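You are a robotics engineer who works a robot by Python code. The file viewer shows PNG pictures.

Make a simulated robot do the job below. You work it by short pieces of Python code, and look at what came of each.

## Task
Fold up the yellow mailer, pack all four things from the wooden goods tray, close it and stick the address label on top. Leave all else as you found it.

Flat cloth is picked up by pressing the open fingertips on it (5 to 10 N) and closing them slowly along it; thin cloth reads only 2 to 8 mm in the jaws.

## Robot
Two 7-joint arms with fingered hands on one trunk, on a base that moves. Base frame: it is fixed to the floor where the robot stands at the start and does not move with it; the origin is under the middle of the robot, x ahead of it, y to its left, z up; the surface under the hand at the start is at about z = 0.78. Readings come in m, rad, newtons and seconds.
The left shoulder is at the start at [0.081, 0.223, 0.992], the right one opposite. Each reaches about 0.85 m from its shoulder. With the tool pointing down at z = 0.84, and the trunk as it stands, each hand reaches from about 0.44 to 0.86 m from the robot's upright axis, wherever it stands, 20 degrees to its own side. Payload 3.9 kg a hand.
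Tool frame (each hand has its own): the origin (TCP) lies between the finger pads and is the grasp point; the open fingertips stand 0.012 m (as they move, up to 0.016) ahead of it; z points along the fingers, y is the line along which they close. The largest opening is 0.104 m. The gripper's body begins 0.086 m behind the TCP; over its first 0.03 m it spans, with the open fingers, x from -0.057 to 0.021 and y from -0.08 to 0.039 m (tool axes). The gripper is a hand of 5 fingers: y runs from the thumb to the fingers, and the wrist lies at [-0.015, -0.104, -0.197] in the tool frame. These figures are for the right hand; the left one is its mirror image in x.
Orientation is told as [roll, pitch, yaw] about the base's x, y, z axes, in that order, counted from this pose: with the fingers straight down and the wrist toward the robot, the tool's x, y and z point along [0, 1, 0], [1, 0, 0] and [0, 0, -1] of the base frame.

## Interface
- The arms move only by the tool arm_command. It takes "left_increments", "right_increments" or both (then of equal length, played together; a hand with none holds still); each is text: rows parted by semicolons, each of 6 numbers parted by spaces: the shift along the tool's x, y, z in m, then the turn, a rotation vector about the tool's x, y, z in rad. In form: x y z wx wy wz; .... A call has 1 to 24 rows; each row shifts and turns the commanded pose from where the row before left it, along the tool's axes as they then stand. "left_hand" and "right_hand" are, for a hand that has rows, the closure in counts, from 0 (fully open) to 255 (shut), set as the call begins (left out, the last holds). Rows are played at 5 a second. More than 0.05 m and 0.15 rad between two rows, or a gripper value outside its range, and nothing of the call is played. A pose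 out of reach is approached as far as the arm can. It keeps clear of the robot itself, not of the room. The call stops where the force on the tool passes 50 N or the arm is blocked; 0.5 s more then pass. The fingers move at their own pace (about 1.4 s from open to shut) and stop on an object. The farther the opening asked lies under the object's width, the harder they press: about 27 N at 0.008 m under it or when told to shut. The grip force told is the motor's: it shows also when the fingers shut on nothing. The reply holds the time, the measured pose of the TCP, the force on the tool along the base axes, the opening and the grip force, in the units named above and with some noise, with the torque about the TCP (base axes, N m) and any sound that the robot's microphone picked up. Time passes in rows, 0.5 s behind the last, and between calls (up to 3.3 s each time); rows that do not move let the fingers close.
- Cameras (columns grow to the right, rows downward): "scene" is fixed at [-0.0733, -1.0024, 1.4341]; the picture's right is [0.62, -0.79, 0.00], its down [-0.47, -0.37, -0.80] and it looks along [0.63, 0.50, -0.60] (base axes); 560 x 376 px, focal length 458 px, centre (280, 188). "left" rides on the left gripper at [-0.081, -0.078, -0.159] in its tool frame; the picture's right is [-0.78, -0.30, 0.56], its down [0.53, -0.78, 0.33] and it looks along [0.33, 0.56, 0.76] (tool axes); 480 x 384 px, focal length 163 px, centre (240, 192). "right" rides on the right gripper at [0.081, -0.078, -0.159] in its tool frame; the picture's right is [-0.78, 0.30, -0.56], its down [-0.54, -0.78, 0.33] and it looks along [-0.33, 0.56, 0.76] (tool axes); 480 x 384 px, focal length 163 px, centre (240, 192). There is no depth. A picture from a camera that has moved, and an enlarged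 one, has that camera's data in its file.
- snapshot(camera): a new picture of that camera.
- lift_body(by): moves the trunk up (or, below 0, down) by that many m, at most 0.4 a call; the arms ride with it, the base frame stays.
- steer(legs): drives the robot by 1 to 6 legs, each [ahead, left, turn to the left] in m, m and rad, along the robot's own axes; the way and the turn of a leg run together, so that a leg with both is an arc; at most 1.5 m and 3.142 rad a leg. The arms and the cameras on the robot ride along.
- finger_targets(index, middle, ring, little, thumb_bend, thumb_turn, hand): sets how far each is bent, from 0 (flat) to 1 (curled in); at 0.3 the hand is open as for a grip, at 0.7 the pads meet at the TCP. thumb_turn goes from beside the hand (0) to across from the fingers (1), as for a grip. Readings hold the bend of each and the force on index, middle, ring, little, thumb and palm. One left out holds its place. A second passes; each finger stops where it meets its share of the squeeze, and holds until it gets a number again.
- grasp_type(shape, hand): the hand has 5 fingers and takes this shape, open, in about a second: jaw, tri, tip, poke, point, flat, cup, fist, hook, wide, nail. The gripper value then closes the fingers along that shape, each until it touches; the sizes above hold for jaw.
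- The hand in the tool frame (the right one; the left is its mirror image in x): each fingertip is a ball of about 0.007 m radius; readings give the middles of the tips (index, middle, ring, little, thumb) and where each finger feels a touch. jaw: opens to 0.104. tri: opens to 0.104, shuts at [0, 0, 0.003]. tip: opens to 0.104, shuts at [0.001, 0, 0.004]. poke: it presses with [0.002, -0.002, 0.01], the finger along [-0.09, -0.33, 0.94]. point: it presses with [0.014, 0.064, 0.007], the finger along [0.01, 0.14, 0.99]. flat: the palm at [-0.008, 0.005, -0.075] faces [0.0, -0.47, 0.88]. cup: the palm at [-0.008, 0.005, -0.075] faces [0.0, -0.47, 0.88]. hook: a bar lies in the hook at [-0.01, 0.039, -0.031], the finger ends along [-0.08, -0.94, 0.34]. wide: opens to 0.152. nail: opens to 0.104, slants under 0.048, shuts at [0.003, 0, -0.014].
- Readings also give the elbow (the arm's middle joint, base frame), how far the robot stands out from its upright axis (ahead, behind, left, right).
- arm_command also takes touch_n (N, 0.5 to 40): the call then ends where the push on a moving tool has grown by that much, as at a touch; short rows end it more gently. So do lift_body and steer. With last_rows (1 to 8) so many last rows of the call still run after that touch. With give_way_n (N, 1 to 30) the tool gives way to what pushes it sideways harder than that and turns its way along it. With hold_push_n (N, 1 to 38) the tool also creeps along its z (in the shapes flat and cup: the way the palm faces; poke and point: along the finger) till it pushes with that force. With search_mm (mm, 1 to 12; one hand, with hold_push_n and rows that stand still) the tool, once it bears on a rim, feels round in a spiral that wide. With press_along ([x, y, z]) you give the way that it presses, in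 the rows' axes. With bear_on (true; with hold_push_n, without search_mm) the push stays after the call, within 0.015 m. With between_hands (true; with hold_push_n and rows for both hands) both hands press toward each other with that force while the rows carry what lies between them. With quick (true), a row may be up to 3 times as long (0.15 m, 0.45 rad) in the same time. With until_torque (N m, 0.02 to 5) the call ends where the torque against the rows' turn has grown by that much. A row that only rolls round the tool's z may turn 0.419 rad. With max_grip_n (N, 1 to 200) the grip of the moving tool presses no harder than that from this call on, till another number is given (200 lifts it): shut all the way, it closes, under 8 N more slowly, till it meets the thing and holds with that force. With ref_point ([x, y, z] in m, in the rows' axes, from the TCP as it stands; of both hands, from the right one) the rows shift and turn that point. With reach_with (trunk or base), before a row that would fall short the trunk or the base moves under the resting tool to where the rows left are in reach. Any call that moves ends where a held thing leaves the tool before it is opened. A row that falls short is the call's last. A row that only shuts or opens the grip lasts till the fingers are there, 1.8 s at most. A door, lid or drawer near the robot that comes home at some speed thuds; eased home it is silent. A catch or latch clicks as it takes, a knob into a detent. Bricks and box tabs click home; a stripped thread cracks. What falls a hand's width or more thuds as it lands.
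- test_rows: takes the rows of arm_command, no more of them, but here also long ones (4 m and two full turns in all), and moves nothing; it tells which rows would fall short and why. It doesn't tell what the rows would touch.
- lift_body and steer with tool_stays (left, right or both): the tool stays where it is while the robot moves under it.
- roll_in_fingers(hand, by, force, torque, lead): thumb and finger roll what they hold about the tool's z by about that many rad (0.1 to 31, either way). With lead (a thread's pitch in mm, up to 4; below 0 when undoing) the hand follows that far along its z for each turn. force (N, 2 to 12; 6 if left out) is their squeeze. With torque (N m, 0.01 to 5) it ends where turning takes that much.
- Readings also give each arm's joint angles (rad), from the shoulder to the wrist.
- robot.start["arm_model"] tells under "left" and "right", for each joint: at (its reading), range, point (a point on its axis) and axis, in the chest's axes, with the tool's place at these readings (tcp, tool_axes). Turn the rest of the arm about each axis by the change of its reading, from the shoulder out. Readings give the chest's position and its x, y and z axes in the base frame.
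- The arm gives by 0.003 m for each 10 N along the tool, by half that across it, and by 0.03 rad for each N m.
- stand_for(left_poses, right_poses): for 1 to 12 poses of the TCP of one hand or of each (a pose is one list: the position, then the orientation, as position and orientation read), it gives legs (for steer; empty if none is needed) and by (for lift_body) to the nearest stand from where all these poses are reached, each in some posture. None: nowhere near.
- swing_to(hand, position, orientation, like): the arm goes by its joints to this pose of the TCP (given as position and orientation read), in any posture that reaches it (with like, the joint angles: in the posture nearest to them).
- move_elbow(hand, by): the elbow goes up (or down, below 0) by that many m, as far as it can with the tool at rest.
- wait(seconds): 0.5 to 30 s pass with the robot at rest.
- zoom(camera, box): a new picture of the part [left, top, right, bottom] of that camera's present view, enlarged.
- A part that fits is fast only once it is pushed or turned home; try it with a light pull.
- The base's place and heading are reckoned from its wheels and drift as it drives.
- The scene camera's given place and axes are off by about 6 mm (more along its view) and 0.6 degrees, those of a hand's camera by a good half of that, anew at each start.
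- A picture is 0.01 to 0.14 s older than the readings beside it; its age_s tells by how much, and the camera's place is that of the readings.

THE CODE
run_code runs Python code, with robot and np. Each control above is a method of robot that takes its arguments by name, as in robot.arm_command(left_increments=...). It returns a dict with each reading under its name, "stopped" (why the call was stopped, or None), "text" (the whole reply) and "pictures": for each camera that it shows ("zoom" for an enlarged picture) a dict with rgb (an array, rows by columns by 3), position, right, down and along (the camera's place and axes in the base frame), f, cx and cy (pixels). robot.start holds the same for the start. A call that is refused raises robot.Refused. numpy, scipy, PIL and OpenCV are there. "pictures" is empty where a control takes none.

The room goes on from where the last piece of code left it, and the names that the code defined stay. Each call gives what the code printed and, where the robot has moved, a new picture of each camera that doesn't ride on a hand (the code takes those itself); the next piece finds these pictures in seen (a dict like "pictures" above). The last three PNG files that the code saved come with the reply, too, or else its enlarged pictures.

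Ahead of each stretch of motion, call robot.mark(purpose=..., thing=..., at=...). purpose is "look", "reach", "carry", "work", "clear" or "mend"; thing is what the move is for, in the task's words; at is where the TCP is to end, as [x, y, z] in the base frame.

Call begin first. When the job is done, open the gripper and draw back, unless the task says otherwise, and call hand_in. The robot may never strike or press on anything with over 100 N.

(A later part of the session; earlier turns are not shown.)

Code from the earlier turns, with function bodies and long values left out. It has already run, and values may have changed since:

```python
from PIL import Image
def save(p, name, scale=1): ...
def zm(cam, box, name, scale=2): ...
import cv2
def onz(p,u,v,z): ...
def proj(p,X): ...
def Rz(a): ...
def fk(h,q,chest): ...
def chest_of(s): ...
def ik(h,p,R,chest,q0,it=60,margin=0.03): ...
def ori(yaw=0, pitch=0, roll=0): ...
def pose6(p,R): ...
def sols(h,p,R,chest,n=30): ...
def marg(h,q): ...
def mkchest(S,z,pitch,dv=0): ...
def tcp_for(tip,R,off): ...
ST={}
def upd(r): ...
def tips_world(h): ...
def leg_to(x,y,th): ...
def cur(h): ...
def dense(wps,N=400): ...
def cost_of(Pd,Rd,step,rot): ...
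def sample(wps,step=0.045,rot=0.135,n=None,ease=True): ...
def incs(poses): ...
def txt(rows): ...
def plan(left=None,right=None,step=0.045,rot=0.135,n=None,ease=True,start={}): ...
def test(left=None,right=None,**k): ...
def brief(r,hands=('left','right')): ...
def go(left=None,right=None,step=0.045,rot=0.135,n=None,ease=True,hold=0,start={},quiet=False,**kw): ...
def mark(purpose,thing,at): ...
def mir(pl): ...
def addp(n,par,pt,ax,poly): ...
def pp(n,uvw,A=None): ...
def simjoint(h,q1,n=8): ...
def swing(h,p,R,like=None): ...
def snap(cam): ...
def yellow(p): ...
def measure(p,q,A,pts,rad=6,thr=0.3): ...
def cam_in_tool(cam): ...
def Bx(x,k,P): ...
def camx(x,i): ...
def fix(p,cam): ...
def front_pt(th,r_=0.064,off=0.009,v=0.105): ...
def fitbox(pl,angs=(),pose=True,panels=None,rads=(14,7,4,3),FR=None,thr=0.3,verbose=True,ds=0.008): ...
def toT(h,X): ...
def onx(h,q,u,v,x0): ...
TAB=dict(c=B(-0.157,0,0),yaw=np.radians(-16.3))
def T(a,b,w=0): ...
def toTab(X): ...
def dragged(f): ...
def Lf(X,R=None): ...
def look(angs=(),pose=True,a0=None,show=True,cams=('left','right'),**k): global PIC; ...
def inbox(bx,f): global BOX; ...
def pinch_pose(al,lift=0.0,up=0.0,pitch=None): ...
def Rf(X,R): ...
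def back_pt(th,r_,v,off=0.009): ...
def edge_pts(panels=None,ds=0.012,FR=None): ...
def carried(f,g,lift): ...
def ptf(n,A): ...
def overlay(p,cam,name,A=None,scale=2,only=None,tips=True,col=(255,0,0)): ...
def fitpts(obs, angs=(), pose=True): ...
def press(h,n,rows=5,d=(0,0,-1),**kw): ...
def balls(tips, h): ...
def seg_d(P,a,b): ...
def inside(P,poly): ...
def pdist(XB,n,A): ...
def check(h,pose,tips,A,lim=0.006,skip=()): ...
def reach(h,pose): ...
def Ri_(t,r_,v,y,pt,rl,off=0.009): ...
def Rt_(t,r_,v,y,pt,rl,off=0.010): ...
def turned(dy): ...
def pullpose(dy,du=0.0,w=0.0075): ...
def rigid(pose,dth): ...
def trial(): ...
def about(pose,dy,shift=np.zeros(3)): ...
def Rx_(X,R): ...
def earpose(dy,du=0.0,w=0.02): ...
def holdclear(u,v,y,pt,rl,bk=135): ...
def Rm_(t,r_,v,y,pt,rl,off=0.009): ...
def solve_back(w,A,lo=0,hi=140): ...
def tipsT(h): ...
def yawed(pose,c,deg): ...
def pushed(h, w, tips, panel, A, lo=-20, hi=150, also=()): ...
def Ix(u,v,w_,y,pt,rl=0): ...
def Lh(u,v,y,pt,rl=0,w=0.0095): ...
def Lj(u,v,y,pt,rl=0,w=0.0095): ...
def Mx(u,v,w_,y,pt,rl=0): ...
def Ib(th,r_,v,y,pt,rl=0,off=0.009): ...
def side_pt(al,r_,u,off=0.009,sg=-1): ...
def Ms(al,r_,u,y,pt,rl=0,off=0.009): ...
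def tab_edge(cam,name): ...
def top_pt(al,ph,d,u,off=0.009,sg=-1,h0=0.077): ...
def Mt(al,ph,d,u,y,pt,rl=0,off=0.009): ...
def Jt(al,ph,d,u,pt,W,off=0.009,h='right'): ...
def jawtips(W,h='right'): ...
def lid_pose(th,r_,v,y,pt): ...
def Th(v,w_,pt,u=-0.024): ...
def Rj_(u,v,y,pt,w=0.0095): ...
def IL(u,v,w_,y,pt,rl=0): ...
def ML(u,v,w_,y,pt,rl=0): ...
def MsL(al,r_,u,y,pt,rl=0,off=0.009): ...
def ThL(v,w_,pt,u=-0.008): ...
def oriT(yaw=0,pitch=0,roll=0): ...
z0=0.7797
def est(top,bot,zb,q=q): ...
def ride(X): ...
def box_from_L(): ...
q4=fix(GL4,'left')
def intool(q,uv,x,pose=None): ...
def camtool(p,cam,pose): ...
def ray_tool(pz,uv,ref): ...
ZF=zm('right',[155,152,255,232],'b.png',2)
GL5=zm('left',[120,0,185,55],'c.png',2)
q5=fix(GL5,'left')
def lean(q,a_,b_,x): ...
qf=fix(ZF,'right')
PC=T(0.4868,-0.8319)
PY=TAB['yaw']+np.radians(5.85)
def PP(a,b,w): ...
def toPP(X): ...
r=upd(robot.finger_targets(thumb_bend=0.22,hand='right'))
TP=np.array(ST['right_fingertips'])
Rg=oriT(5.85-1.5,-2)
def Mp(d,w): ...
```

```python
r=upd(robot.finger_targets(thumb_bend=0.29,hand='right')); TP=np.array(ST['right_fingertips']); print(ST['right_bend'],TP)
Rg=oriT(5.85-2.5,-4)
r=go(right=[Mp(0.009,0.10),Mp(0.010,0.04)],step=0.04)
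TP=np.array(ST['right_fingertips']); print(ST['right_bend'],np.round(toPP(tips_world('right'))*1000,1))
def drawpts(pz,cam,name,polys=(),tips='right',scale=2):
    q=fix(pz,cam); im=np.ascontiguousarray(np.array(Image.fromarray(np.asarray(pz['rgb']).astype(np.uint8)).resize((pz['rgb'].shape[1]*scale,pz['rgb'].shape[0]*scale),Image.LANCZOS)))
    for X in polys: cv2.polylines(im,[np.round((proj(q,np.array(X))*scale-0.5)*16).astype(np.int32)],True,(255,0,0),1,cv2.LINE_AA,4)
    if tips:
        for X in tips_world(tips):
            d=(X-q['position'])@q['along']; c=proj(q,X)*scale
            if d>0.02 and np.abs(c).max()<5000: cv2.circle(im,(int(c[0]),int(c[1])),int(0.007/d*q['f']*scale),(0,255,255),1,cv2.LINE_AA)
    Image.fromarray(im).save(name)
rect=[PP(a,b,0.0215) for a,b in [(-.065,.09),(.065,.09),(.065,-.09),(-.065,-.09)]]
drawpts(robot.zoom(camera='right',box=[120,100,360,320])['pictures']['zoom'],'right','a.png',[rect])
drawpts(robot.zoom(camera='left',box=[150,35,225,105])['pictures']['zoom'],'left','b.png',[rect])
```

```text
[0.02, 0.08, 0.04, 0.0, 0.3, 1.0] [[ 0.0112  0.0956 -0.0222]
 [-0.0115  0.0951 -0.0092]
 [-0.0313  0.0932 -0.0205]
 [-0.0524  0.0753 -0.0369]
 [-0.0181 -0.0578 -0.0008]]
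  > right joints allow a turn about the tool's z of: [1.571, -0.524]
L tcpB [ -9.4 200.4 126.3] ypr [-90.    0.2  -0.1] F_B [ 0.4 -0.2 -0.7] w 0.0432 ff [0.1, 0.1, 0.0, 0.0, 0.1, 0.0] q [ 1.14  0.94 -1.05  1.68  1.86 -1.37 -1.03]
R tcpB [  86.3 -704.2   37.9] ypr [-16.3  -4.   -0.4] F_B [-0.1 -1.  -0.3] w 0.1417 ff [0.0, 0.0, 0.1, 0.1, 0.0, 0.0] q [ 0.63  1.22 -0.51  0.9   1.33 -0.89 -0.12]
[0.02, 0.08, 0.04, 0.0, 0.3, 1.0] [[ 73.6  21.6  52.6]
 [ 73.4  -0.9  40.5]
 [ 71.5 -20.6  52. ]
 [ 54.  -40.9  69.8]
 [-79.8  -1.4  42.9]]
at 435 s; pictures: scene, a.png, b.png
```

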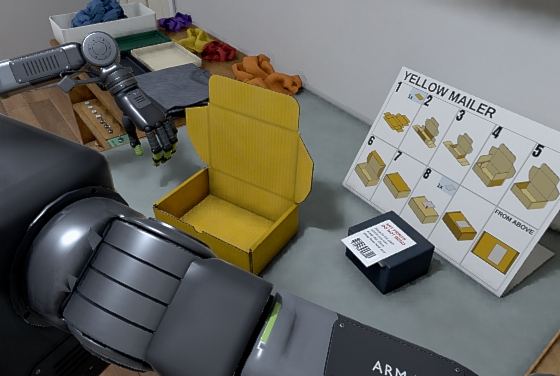

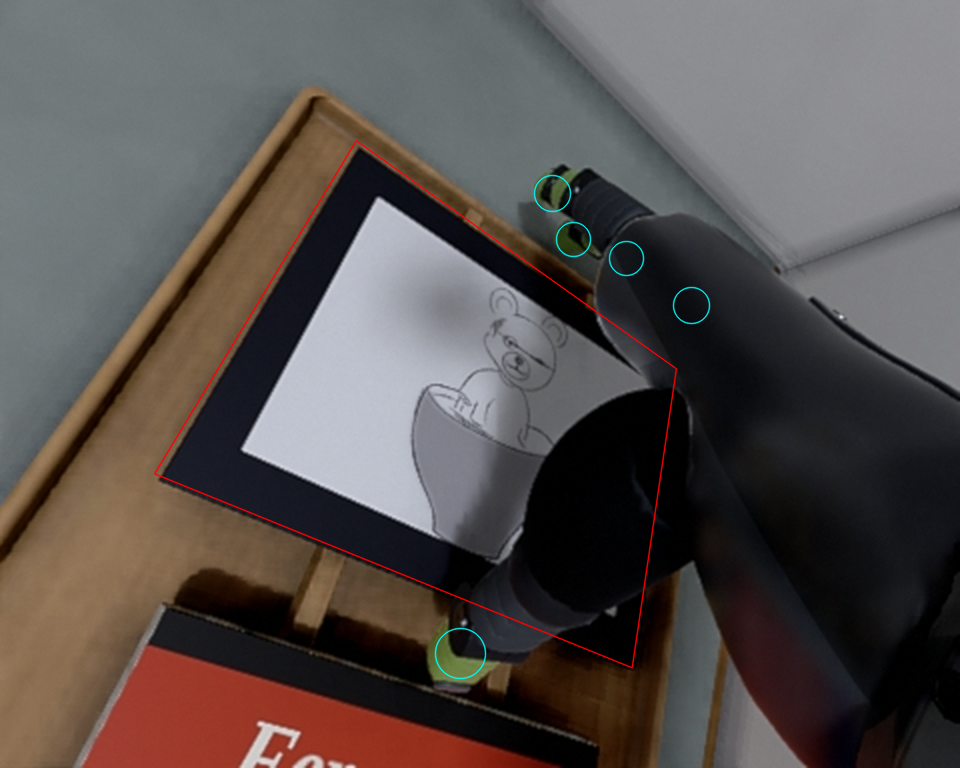

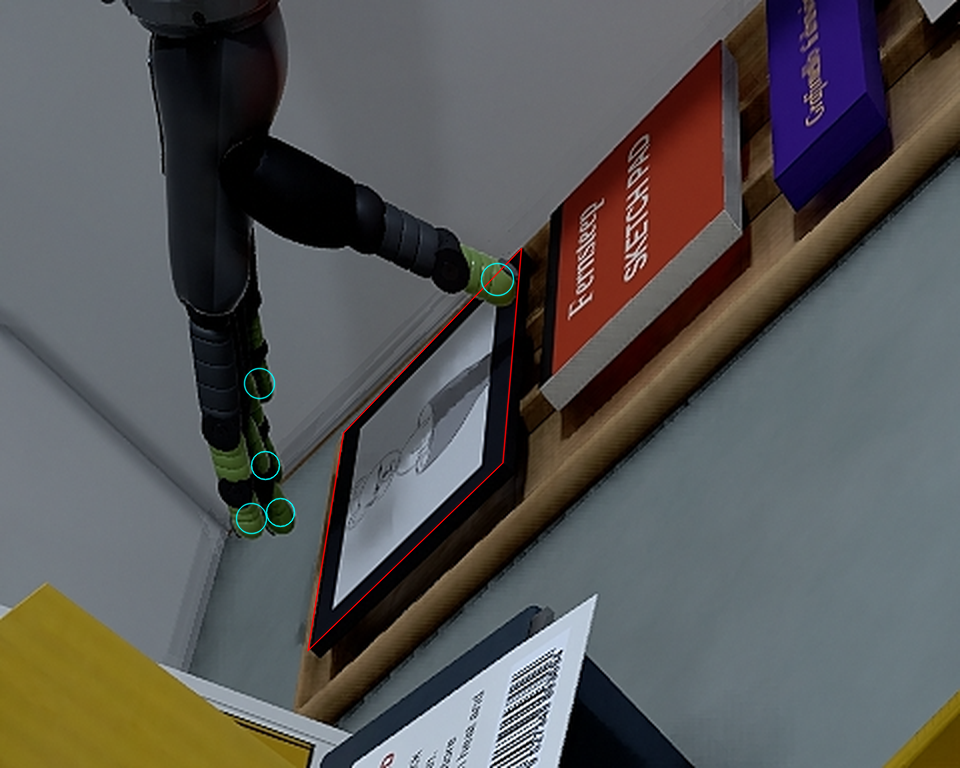

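```python
Rg=oriT(5.85-2.5,-4.5)
r=go(right=[Mp(0.009,0.024),Mp(0.0065,0.016)],n=4,touch_n=5,max_grip_n=16)
print(np.round(toPP(tips_world('right'))*1000,1))
if not r['stopped']:
    r=upd(robot.finger_targets(thumb_bend=0.5,hand='right')); brief(r,('right',))
    print(ST['right_bend'],np.round(toPP(tips_world('right'))*1000,1))
drawpts(robot.zoom(camera='right',box=[120,100,360,320])['pictures']['zoom'],'right','a.png',[rect])
drawpts(robot.zoom(camera='left',box=[150,35,225,105])['pictures']['zoom'],'left','b.png',[rect])
```

```text
STOPPED: stopped in row 4 (right hand): the force on the tool changed by as much as was asked; the commanded pose now lies on the row's line, as far along as the tool got
  > right_touch: [-, [-0.0104, 0.101, -0.0065], -, -, -]
  > right joints allow a turn about the tool's z of: [1.571, -0.349]
  > stopped in row 4 (right hand): the force on the tool changed by as much as was asked; the commanded pose now lies on the row's line, as far along as the tool got
L tcpB [ -9.8 200.6 126.3] ypr [-90.    0.2  -0.1] F_B [0.1 0.1 0.4] w 0.0432 ff [0.0, 0.1, 0.0, 0.0, 0.1, 0.1] q [ 1.14  0.94 -1.05  1.68  1.86 -1.37 -1.03]
R tcpB [  86.7 -703.7   14. ] ypr [-16.3  -3.3   0.2] F_B [-0.8  0.3  3.1] w 0.1416 ff [0.0, 3.6, 0.1, 0.0, 0.1, 0.0] q [ 0.61  1.18 -0.5   0.86  1.35 -0.84 -0.16]
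[[ 73.7  21.9  30. ]
 [ 73.8   0.3  17. ]
 [ 71.6 -20.2  29. ]
 [ 53.9 -40.7  46.3]
 [-79.6  -0.8  18.1]]
at 437 s; pictures: scene, a.png, b.png
```

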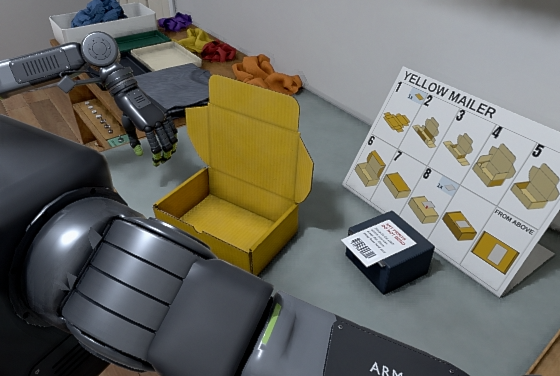

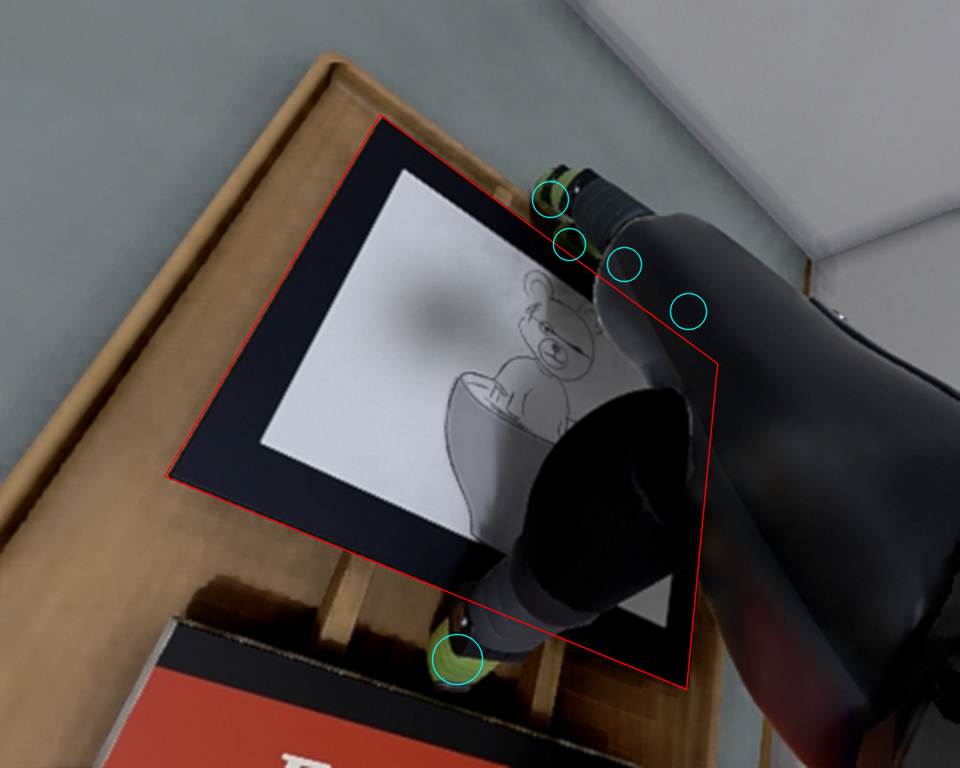

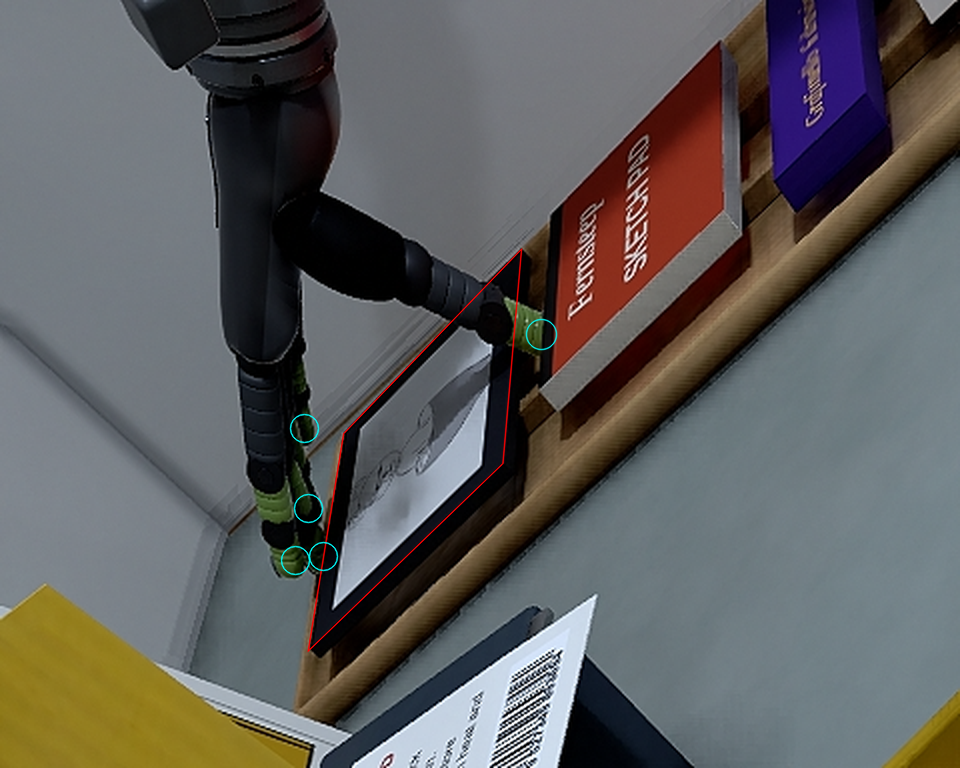

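```python
r=upd(robot.finger_targets(thumb_bend=0.5,hand='right')); brief(r,('right',))
print(ST['right_bend'],np.round(toPP(tips_world('right'))*1000,1))
p,R=cur('right')
mark('carry','framed print',p+[0,0,0.025])
r=go(right=[(p+[0,0,0.025],R)],n=3,hold=2)
print(ST['right_bend'],np.round(toPP(tips_world('right'))*1000,1))
rect2=[x+[0,0,0.025] for x in rect]
drawpts(robot.zoom(camera='right',box=[120,100,360,320])['pictures']['zoom'],'right','a.png',[rect2])
drawpts(robot.zoom(camera='left',box=[150,35,225,105])['pictures']['zoom'],'left','b.png',[rect2])
```

```text
> left_mean force: [-0.13, 0.12, -0.2]
  > right_mean force: [-1.61, 0.72, 2.88]
  > right_touch: [-, [-0.011, 0.1008, -0.0061], -, -, -]
R tcpB [  86.8 -702.3   14.8] ypr [-16.8  -3.8   0.3] F_B [-1.1  1.4  3.5] w 0.1383 ff [0.1, 4.3, 0.0, 0.0, 0.0, 0.0] q [ 0.62  1.18 -0.5   0.85  1.34 -0.85 -0.15]
[0.02, 0.08, 0.04, 0.0, 0.32, 1.0] [[ 73.6  22.5  30. ]
 [ 73.4   0.9  17. ]
 [ 71.2 -19.6  29. ]
 [ 53.4 -40.   46.4]
 [-76.4  -0.5  18.9]]
  > left_mean force: [-0.56, 0.14, 0.06]
  > right_mean force: [-0.89, -0.1, -0.55]
  > right joints allow a turn about the tool's z of: [1.571, -0.524]
L tcpB [ -9.2 200.3 126.2] ypr [-90.    0.1  -0.1] F_B [0.  0.  0.4] w 0.0432 ff [0.1, 0.1, 0.0, 0.0, 0.0, 0.1] q [ 1.14  0.94 -1.05  1.68  1.86 -1.37 -1.03]
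R tcpB [  86.6 -702.1   38.7] ypr [-16.7  -4.5   0.5] F_B [-0.2  0.   0.5] w 0.1382 ff [0.0, 0.1, 0.1, 0.0, 0.1, 0.0] q [ 0.64  1.21 -0.5   0.9   1.33 -0.91 -0.11]
[0.02, 0.08, 0.04, 0.0, 0.32, 1.0] [[ 73.6  22.7  52.8]
 [ 74.1   0.8  41.2]
 [ 71.1 -19.5  51.6]
 [ 53.6 -39.9  69.2]
 [-76.6  -0.4  43.4]]
at 439 s; pictures: scene, a.png, b.png
```

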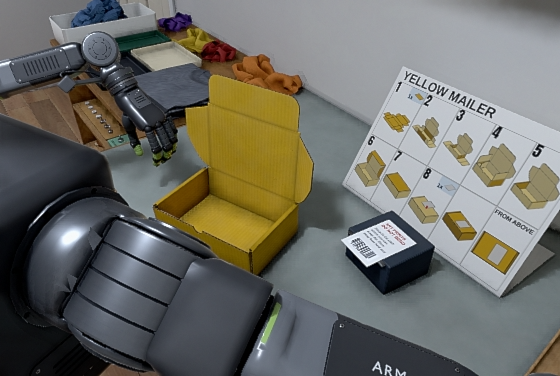

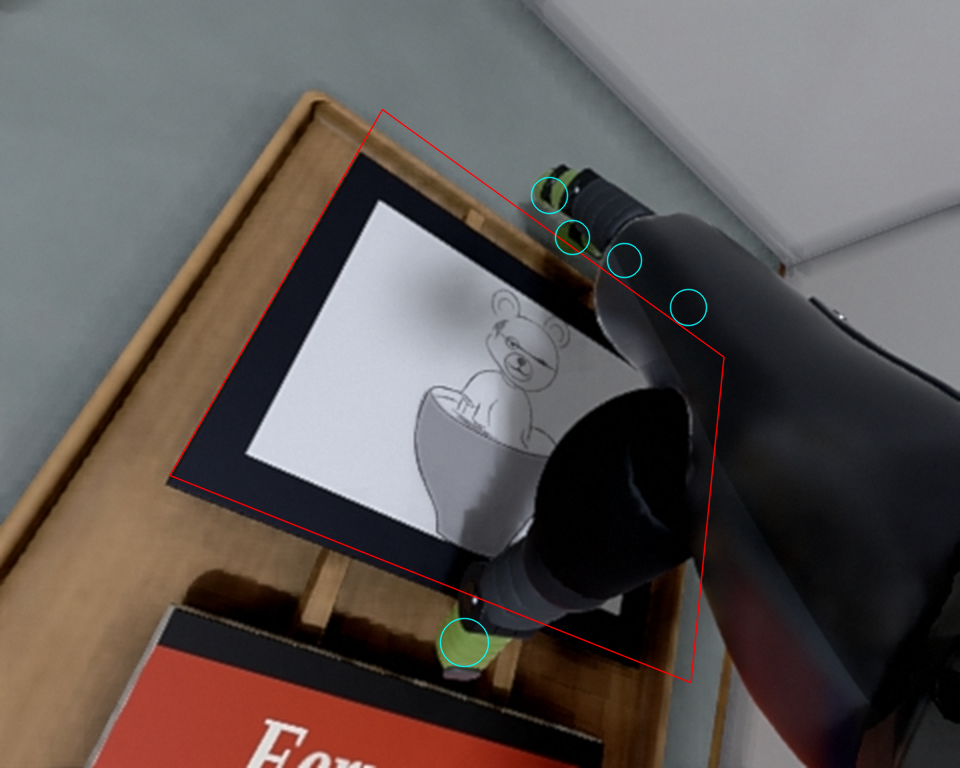

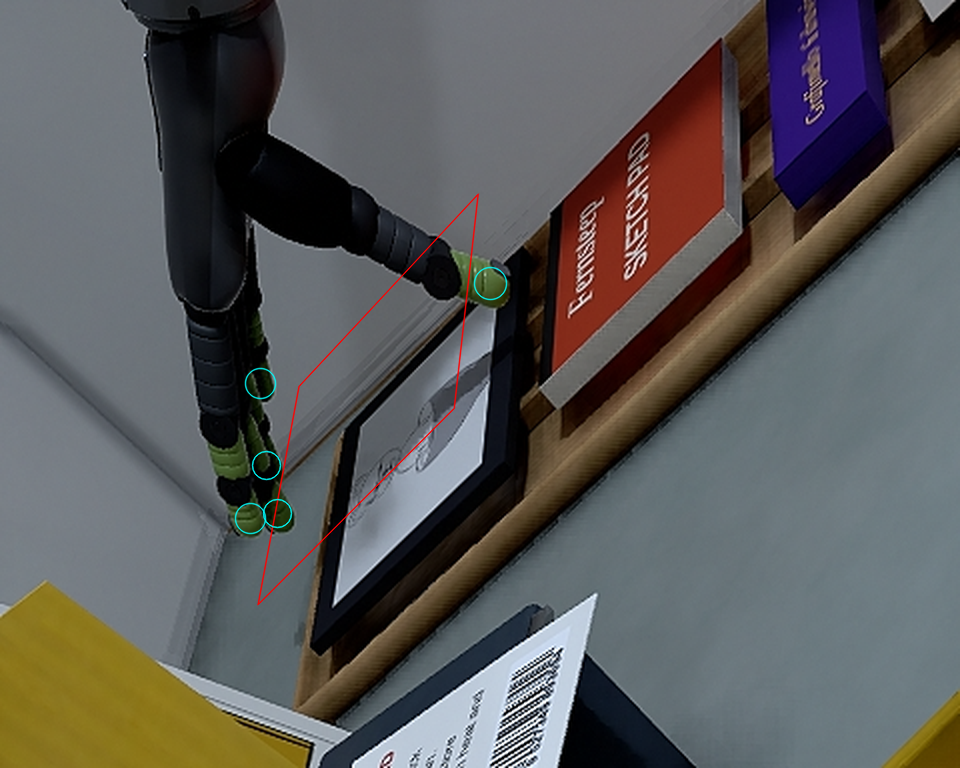

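```python
TP=np.array(ST['right_fingertips'])
mark('mend','framed print',Mp(0.0065,0.0175)[0])
r=go(right=[Mp(0.0085,0.026),Mp(0.0062,0.0175)],n=3,touch_n=6,max_grip_n=200)
print(np.round(toPP(tips_world('right'))*1000,1))
r=upd(robot.arm_command(right_increments='0 0 0 0 0 0',max_grip_n=18)) if False else None
r=upd(robot.finger_targets(thumb_bend=0.41,hand='right')); print(r['text'])
print(ST['right_bend'],np.round(toPP(tips_world('right'))*1000,1))
drawpts(robot.zoom(camera='right',box=[120,100,360,320])['pictures']['zoom'],'right','a.png',[rect])
```

```text
> right joints allow a turn about the tool's z of: [1.571, -0.349]
L tcpB [ -9.3 200.4 126.2] ypr [-90.    0.2  -0.1] F_B [-0.5 -0.1  0.2] w 0.0432 ff [0.0, 0.0, 0.0, 0.1, 0.1, 0.0] q [ 1.14  0.94 -1.05  1.68  1.86 -1.37 -1.03]
R tcpB [  85.5 -703.9   14.6] ypr [-16.2  -4.2  -0.3] F_B [ 0.3 -0.2  0.4] w 0.1382 ff [0.1, 0.2, 0.0, 0.0, 0.0, 0.1] q [ 0.61  1.18 -0.5   0.87  1.34 -0.86 -0.15]
[[ 72.8  21.7  29.1]
 [ 72.6   0.1  17.5]
 [ 70.8 -20.4  28.4]
 [ 53.4 -40.8  46.2]
 [-77.1  -2.9  19.2]]
clock: 441.9
left_position: [0.3945, -0.2818, 0.9059]
left_orientation: [-0.002, -0.003, -1.51]
left_contact_force: [-1.0, -0.8, -0.4]
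left_mean force: [0.0, 0.04, 0.02]
left_wrist_torque: [-0.01, -0.04, 0.0]
left_gripper_width: 0.0432
left_gripper_force: 0.0
left_shape: jaw
left_bend: [0.54, 0.53, 0.54, 0.53, 0.53, 1.0]
left_finger forces: [0.1, 0.0, 0.1, 0.0, 0.1, 0.1]
left_fingertips: [[-0.0066, 0.0278, 0.0038], [0.0111, 0.0294, 0.0037], [0.0271, 0.0282, 0.001], [0.0423, 0.0318, -0.0125], [-0.0002, -0.0298, 0.0025]]
left_joint angles: [1.14, 0.939, -1.049, 1.676, 1.855, -1.368, -1.033]
left_elbow: [0.1272, -0.0508, 1.0653]
right_position: [0.5443, -1.1789, 0.7944]
right_orientation: [-0.005, 0.076, -0.225]
right_contact_force: [-0.5, 0.0, 1.1]
right_mean force: [-0.13, -0.07, 0.18]
right_wrist_torque: [0.0, 0.01, 0.0]
right_gripper_width: 0.1361
right_gripper_force: 0.1
right_shape: fingers
right_bend: [0.02, 0.08, 0.04, 0.0, 0.21, 1.0]
right_finger forces: [0.0, 0.1, 0.1, 0.0, 0.5, 0.1]
right_fingertips: [[0.0109, 0.0935, -0.0214], [-0.0107, 0.095, -0.0098], [-0.0313, 0.0932, -0.0205], [-0.0524, 0.0753, -0.0369], [-0.0164, -0.0524, -0.0004]]
right_touch: [-, -, -, -, [-0.0166, -0.043, -0.0018]]
right_joint angles: [0.611, 1.183, -0.496, 0.866, 1.335, -0.866, -0.147]
right_elbow: [0.1752, -1.0573, 1.0506]
trunk travel left (down, up): [-0.27, 0.122]
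robot x, y, heading: [-0.011, -0.5518, 0.149]
stands out: [0.559, 0.384, 0.553, 0.788]
chest position: [-0.0238, -0.5569, 1.1548]
chest axes: [[0.9871, 0.15, -0.0556], [-0.1502, 0.9887, 0.0012], [0.0552, 0.0072, 0.9985]]
[0.02, 0.08, 0.04, 0.0, 0.21, 1.0] [[ 72.6  21.   28.9]
 [ 72.3  -0.6  17.3]
 [ 70.5 -21.1  28.2]
 [ 53.  -41.4  46. ]
 [-75.5  -0.1  19.2]]
at 442 s; pictures: scene, a.png
```

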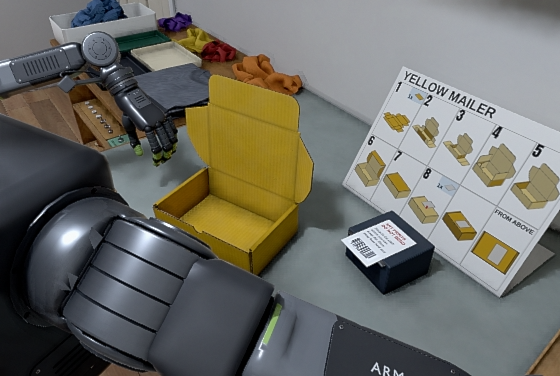

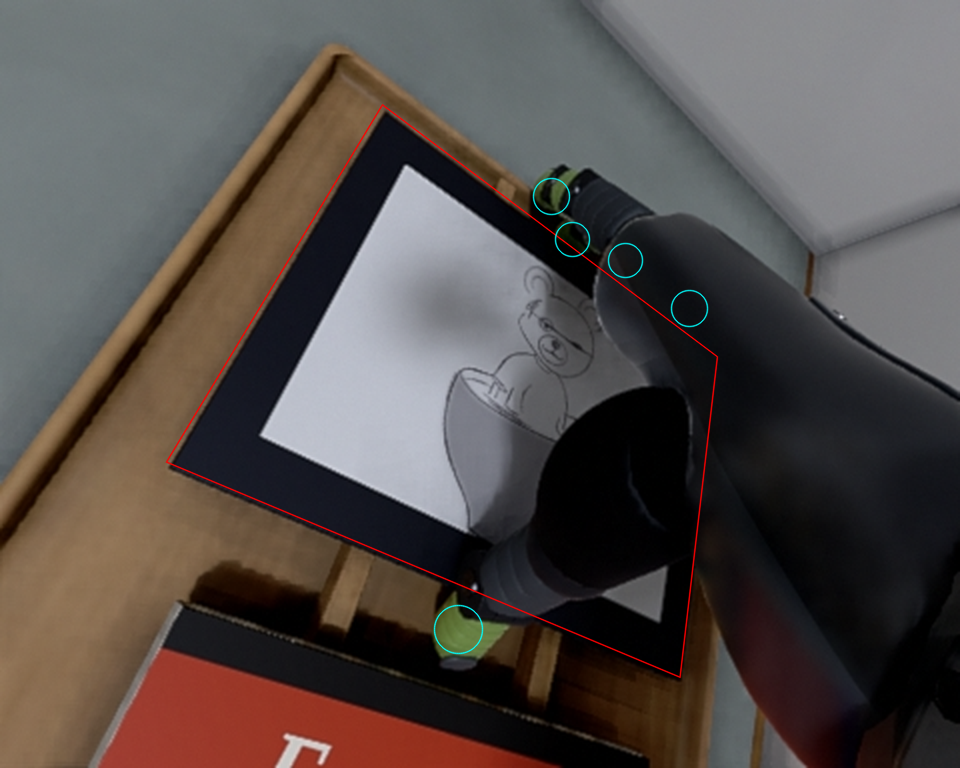

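```python
r=upd(robot.finger_targets(thumb_bend=0.5,middle=0.2,hand='right'))
def fr(h='right'): print({k[len(h)+1:]:ST[k] for k in [h+'_bend',h+'_finger forces',h+'_gripper_width',h+'_gripper_force',h+'_touch',h+'_mean force',h+'_fingertips']})
fr(); print(np.round(toPP(tips_world('right'))*1000,1))
drawpts(robot.zoom(camera='right',box=[120,100,360,320])['pictures']['zoom'],'right','a.png',[rect])
drawpts(robot.zoom(camera='left',box=[150,35,225,105])['pictures']['zoom'],'left','b.png',[rect])
```

```text
{'bend': [0.02, 0.16, 0.04, 0.0, 0.18, 1.0], 'finger forces': [0.1, 6.3, 0.0, 0.0, 5.0, 0.0], 'gripper_width': 0.1417, 'gripper_force': 5.8, 'touch': [None, [-0.0105, 0.0768, -0.0105], None, None, [-0.0178, -0.0521, 0.0006]], 'mean force': [0.38, 0.08, 1.52], 'fingertips': [[0.0109, 0.0935, -0.0214], [-0.0112, 0.0824, -0.0024], [-0.0313, 0.0932, -0.0205], [-0.0524, 0.0753, -0.0369], [-0.0194, -0.0586, -0.002]]}
[[ 72.2  20.8  30.8]
 [ 58.9  -0.8  12.7]
 [ 70.2 -21.3  30.1]
 [ 52.7 -41.7  47.8]
 [-82.   -3.3  22.8]]
at 443 s; pictures: scene, a.png, b.png
```

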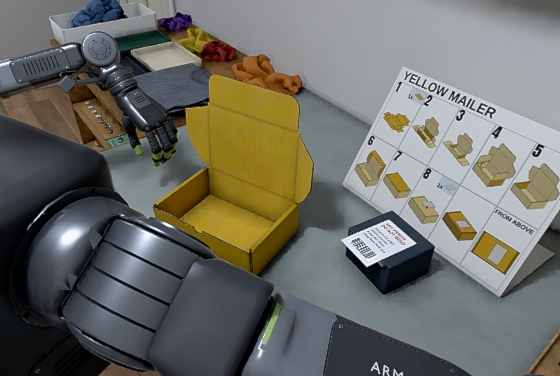

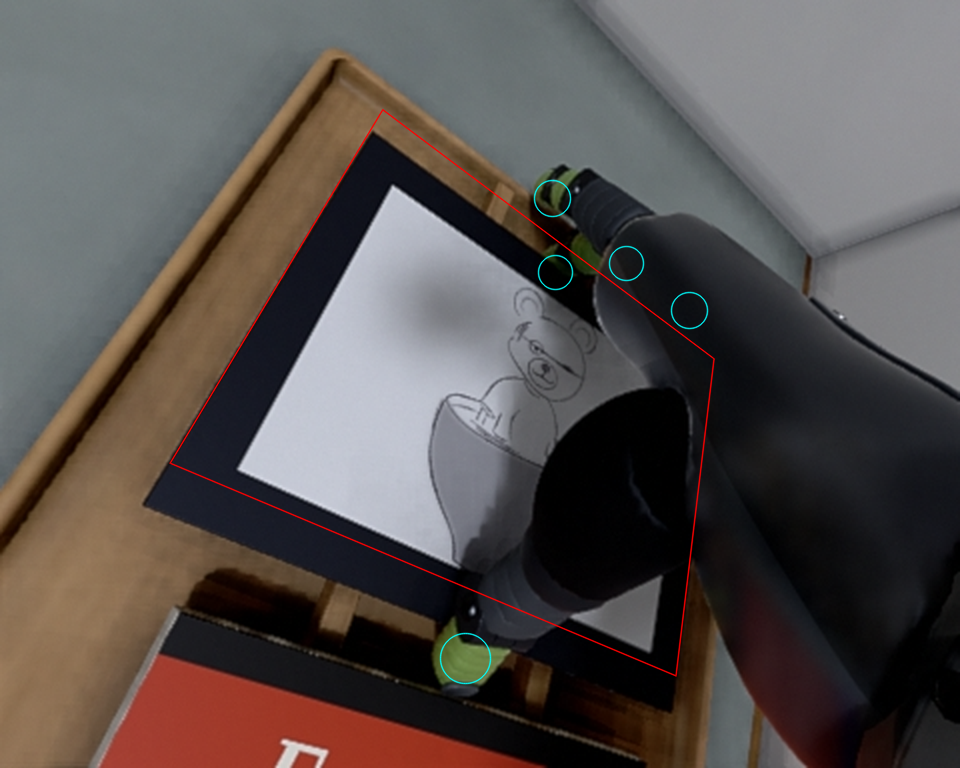

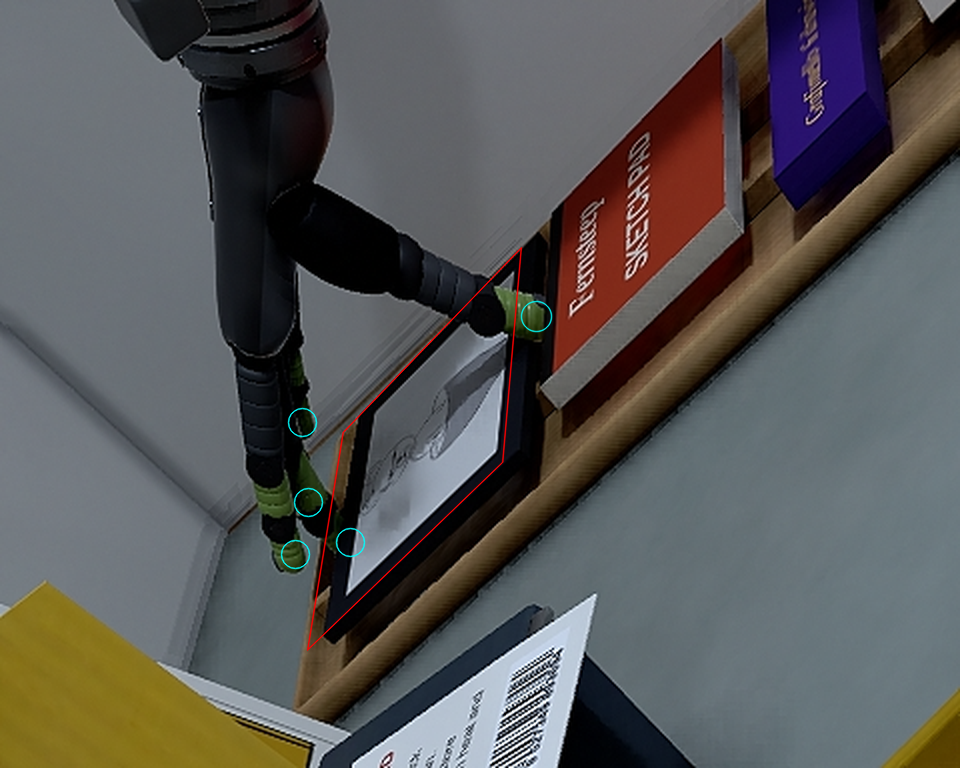

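```python
p,R=cur('right')
mark('carry','framed print',p+[0,0,0.012])
r=go(right=[(p+[0,0,0.012],R)],n=3,hold=2,quiet=True); print(r['stopped'],r.get('heard'))
fr(); print(np.round(toPP(tips_world('right'))*1000,1))
rect2=[x+Rz(PY)@[-0.011,0,0.012] for x in rect]
drawpts(robot.zoom(camera='right',box=[120,100,360,320])['pictures']['zoom'],'right','a.png',[rect2])
drawpts(robot.zoom(camera='left',box=[160,50,210,100])['pictures']['zoom'],'left','b.png',[rect2])
```

```text
stopped in row 5 (right hand): the held thing left the tool; the commanded pose is now the measured one None
{'bend': [0.02, 0.23, 0.04, 0.0, 0.16, 1.0], 'finger forces': [0.0, 0.4, 0.1, 0.0, 0.0, 0.0], 'gripper_width': 0.132, 'gripper_force': 0.4, 'touch': [None, [-0.0109, 0.0648, 0.0034], None, None, None], 'mean force': [0.41, 0.19, -0.23], 'fingertips': [[0.0109, 0.0935, -0.0214], [-0.0108, 0.0704, 0.0038], [-0.0313, 0.0932, -0.0205], [-0.0524, 0.0753, -0.0369], [-0.0199, -0.0476, 0.0005]]}
[[ 72.   22.8  40.6]
 [ 46.1   2.1  17.3]
 [ 69.9 -19.3  39.9]
 [ 52.5 -39.6  57.8]
 [-71.5  -2.1  29.8]]
at 445 s; pictures: scene, a.png, b.png
```

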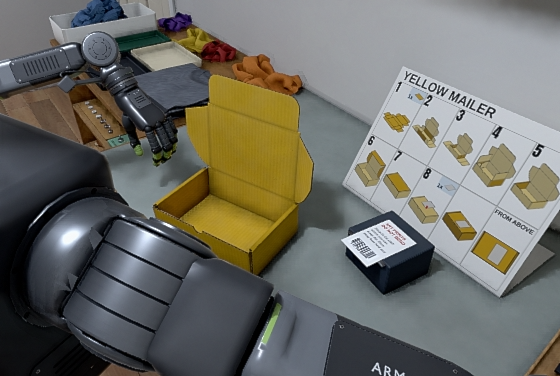

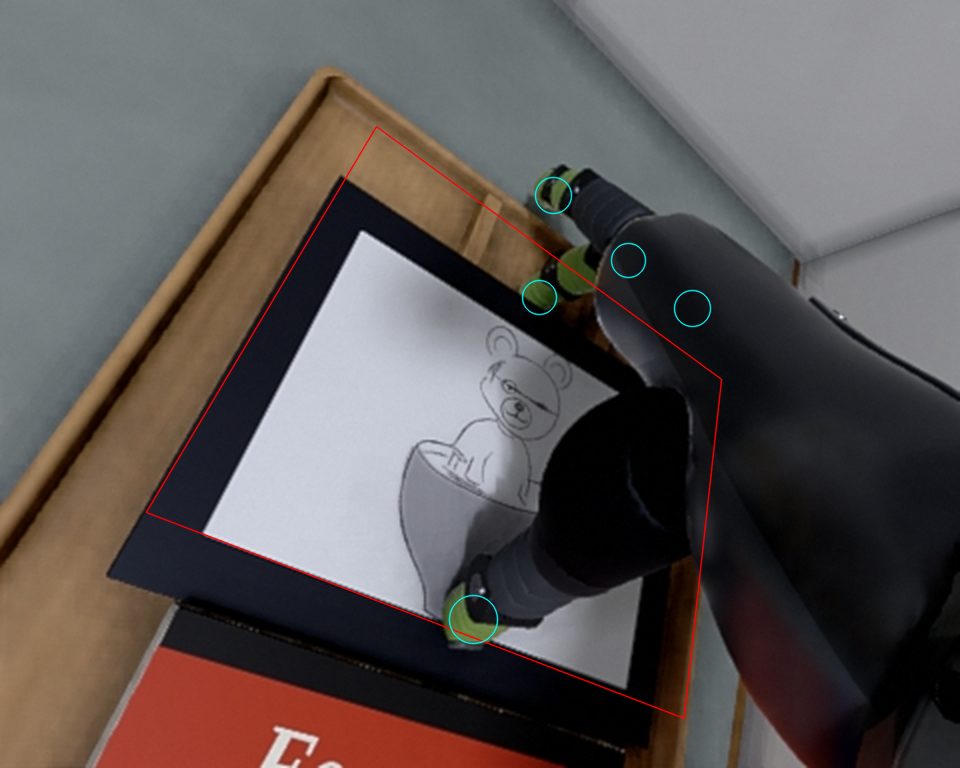

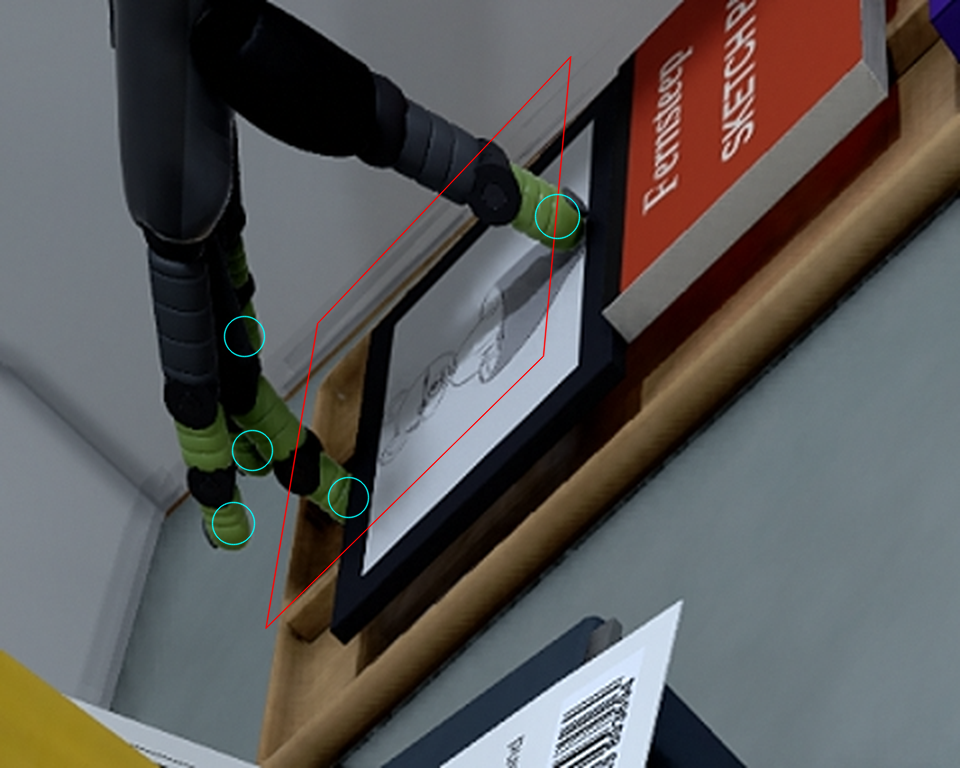

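```python
p,R=cur('right'); ea=Rz(PY)@[1,0,0]
mark('mend','framed print',p+0.022*ea)
rows=[np.zeros(6)]*3+[np.r_[R.T@(ea*0.0055),0,0,0]]*4
r=upd(robot.arm_command(right_increments=txt(rows),hold_push_n=4,press_along=[float(x) for x in R.T@[0,0,-1]])); print(r['stopped'])
fr(); print(np.array(ST['right_contact_force'])@Rz(PY),np.round(toPP(tips_world('right'))*1000,1))
drawpts(robot.zoom(camera='right',box=[120,100,360,320])['pictures']['zoom'],'right','a.png',[rect])
drawpts(robot.zoom(camera='left',box=[160,50,210,100])['pictures']['zoom'],'left','b.png',[rect])
```

```text
None
{'bend': [0.02, 0.23, 0.04, 0.0, 0.14, 1.0], 'finger forces': [0.0, 0.0, 0.0, 0.0, 3.4, 0.0], 'gripper_width': 0.1329, 'gripper_force': 1.4, 'touch': [None, None, None, None, [-0.0204, -0.0482, 0.007]], 'mean force': [0.41, 0.19, -0.23], 'fingertips': [[0.0109, 0.0935, -0.0214], [-0.0108, 0.0704, 0.0038], [-0.0313, 0.0932, -0.0205], [-0.0524, 0.0753, -0.0369], [-0.0209, -0.0481, 0.0006]]}
[-1.2708  0.2741  3.4   ] [[ 92.9  22.3  37.4]
 [ 67.    1.5  14.3]
 [ 90.8 -19.8  36.8]
 [ 73.4 -40.1  54.7]
 [-51.2  -3.6  27. ]]
at 446 s; pictures: scene, a.png, b.png
```

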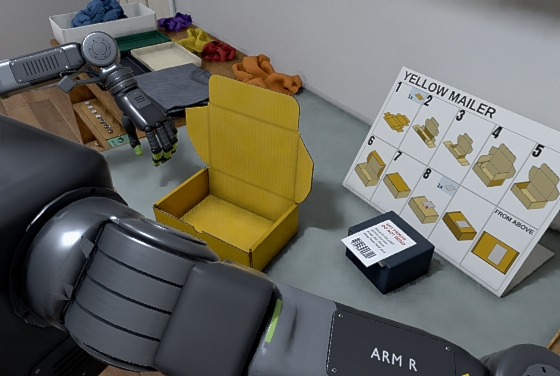

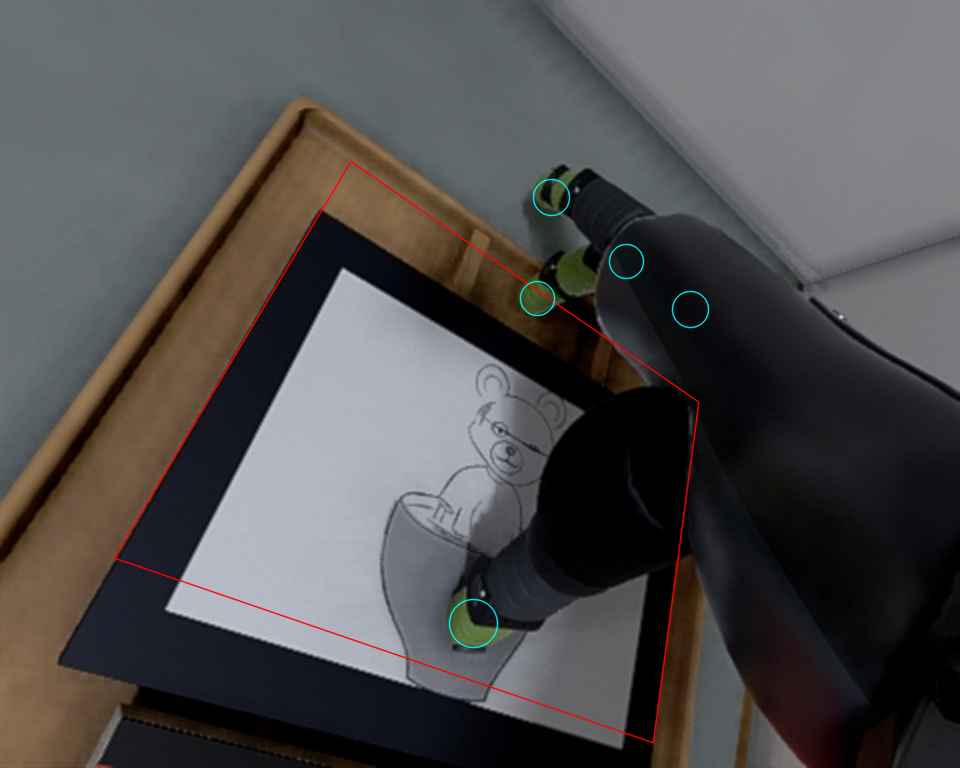

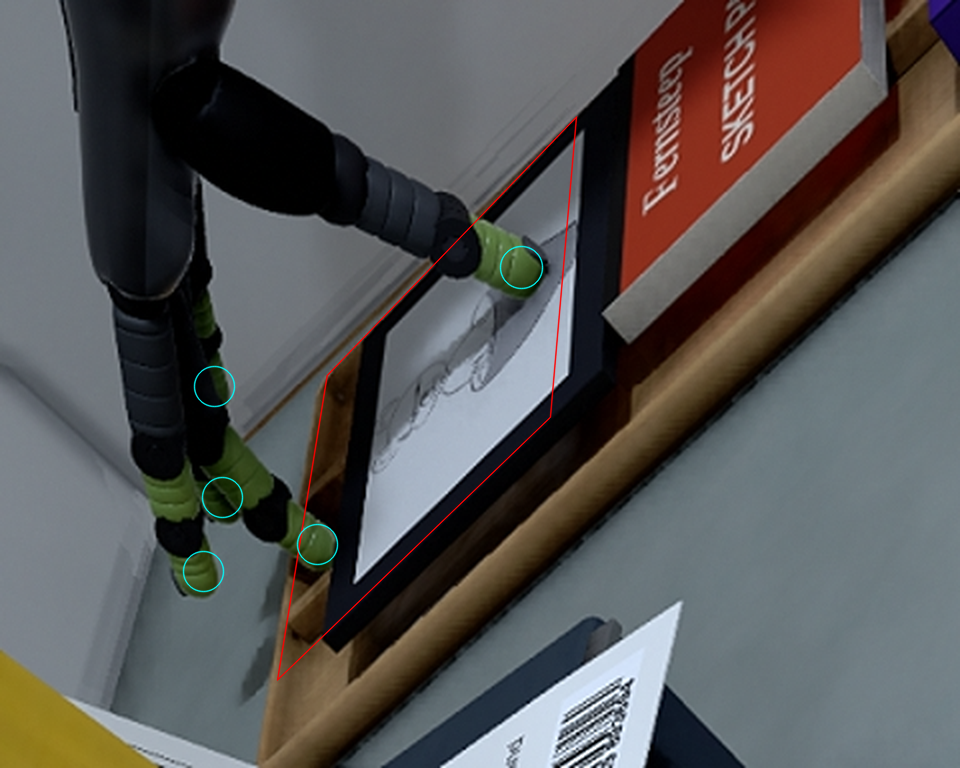

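```python
p,R=cur('right')
hov=(T(0.335,-0.845,0.085),oriT(5.85,5))
mark('reach','sketch pad',hov[0])
r=go(right=[(p+[0,0,0.03],R),(T(0.42,-0.835,0.08),oriT(5,1)),hov],start={'right':(p-[0,0,0.002],R)},quiet=True); print(r['stopped'])
r=upd(robot.grasp_type(shape='wide',hand='right')); brief(r,('right',))
PR4=snap('right'); save(PR4,'r.png',2)
GR4=zm('right',[90,130,350,384],'a.png',2)
GL6=zm('left',[165,5,255,95],'b.png',2)
```

```text
None
R tcpB [ -44.2 -687.5   85.5] ypr [-13.8   5.3  -0.1] F_B [-0.1  0.1 -0.5] w 0.1509 ff [0.1, 0.1, 0.0, 0.0, 0.0, 0.1] q [ 0.48  1.91 -1.17  1.59  2.22 -0.14 -0.3 ]
at 449 s; pictures: scene, r.png, a.png, b.png
```

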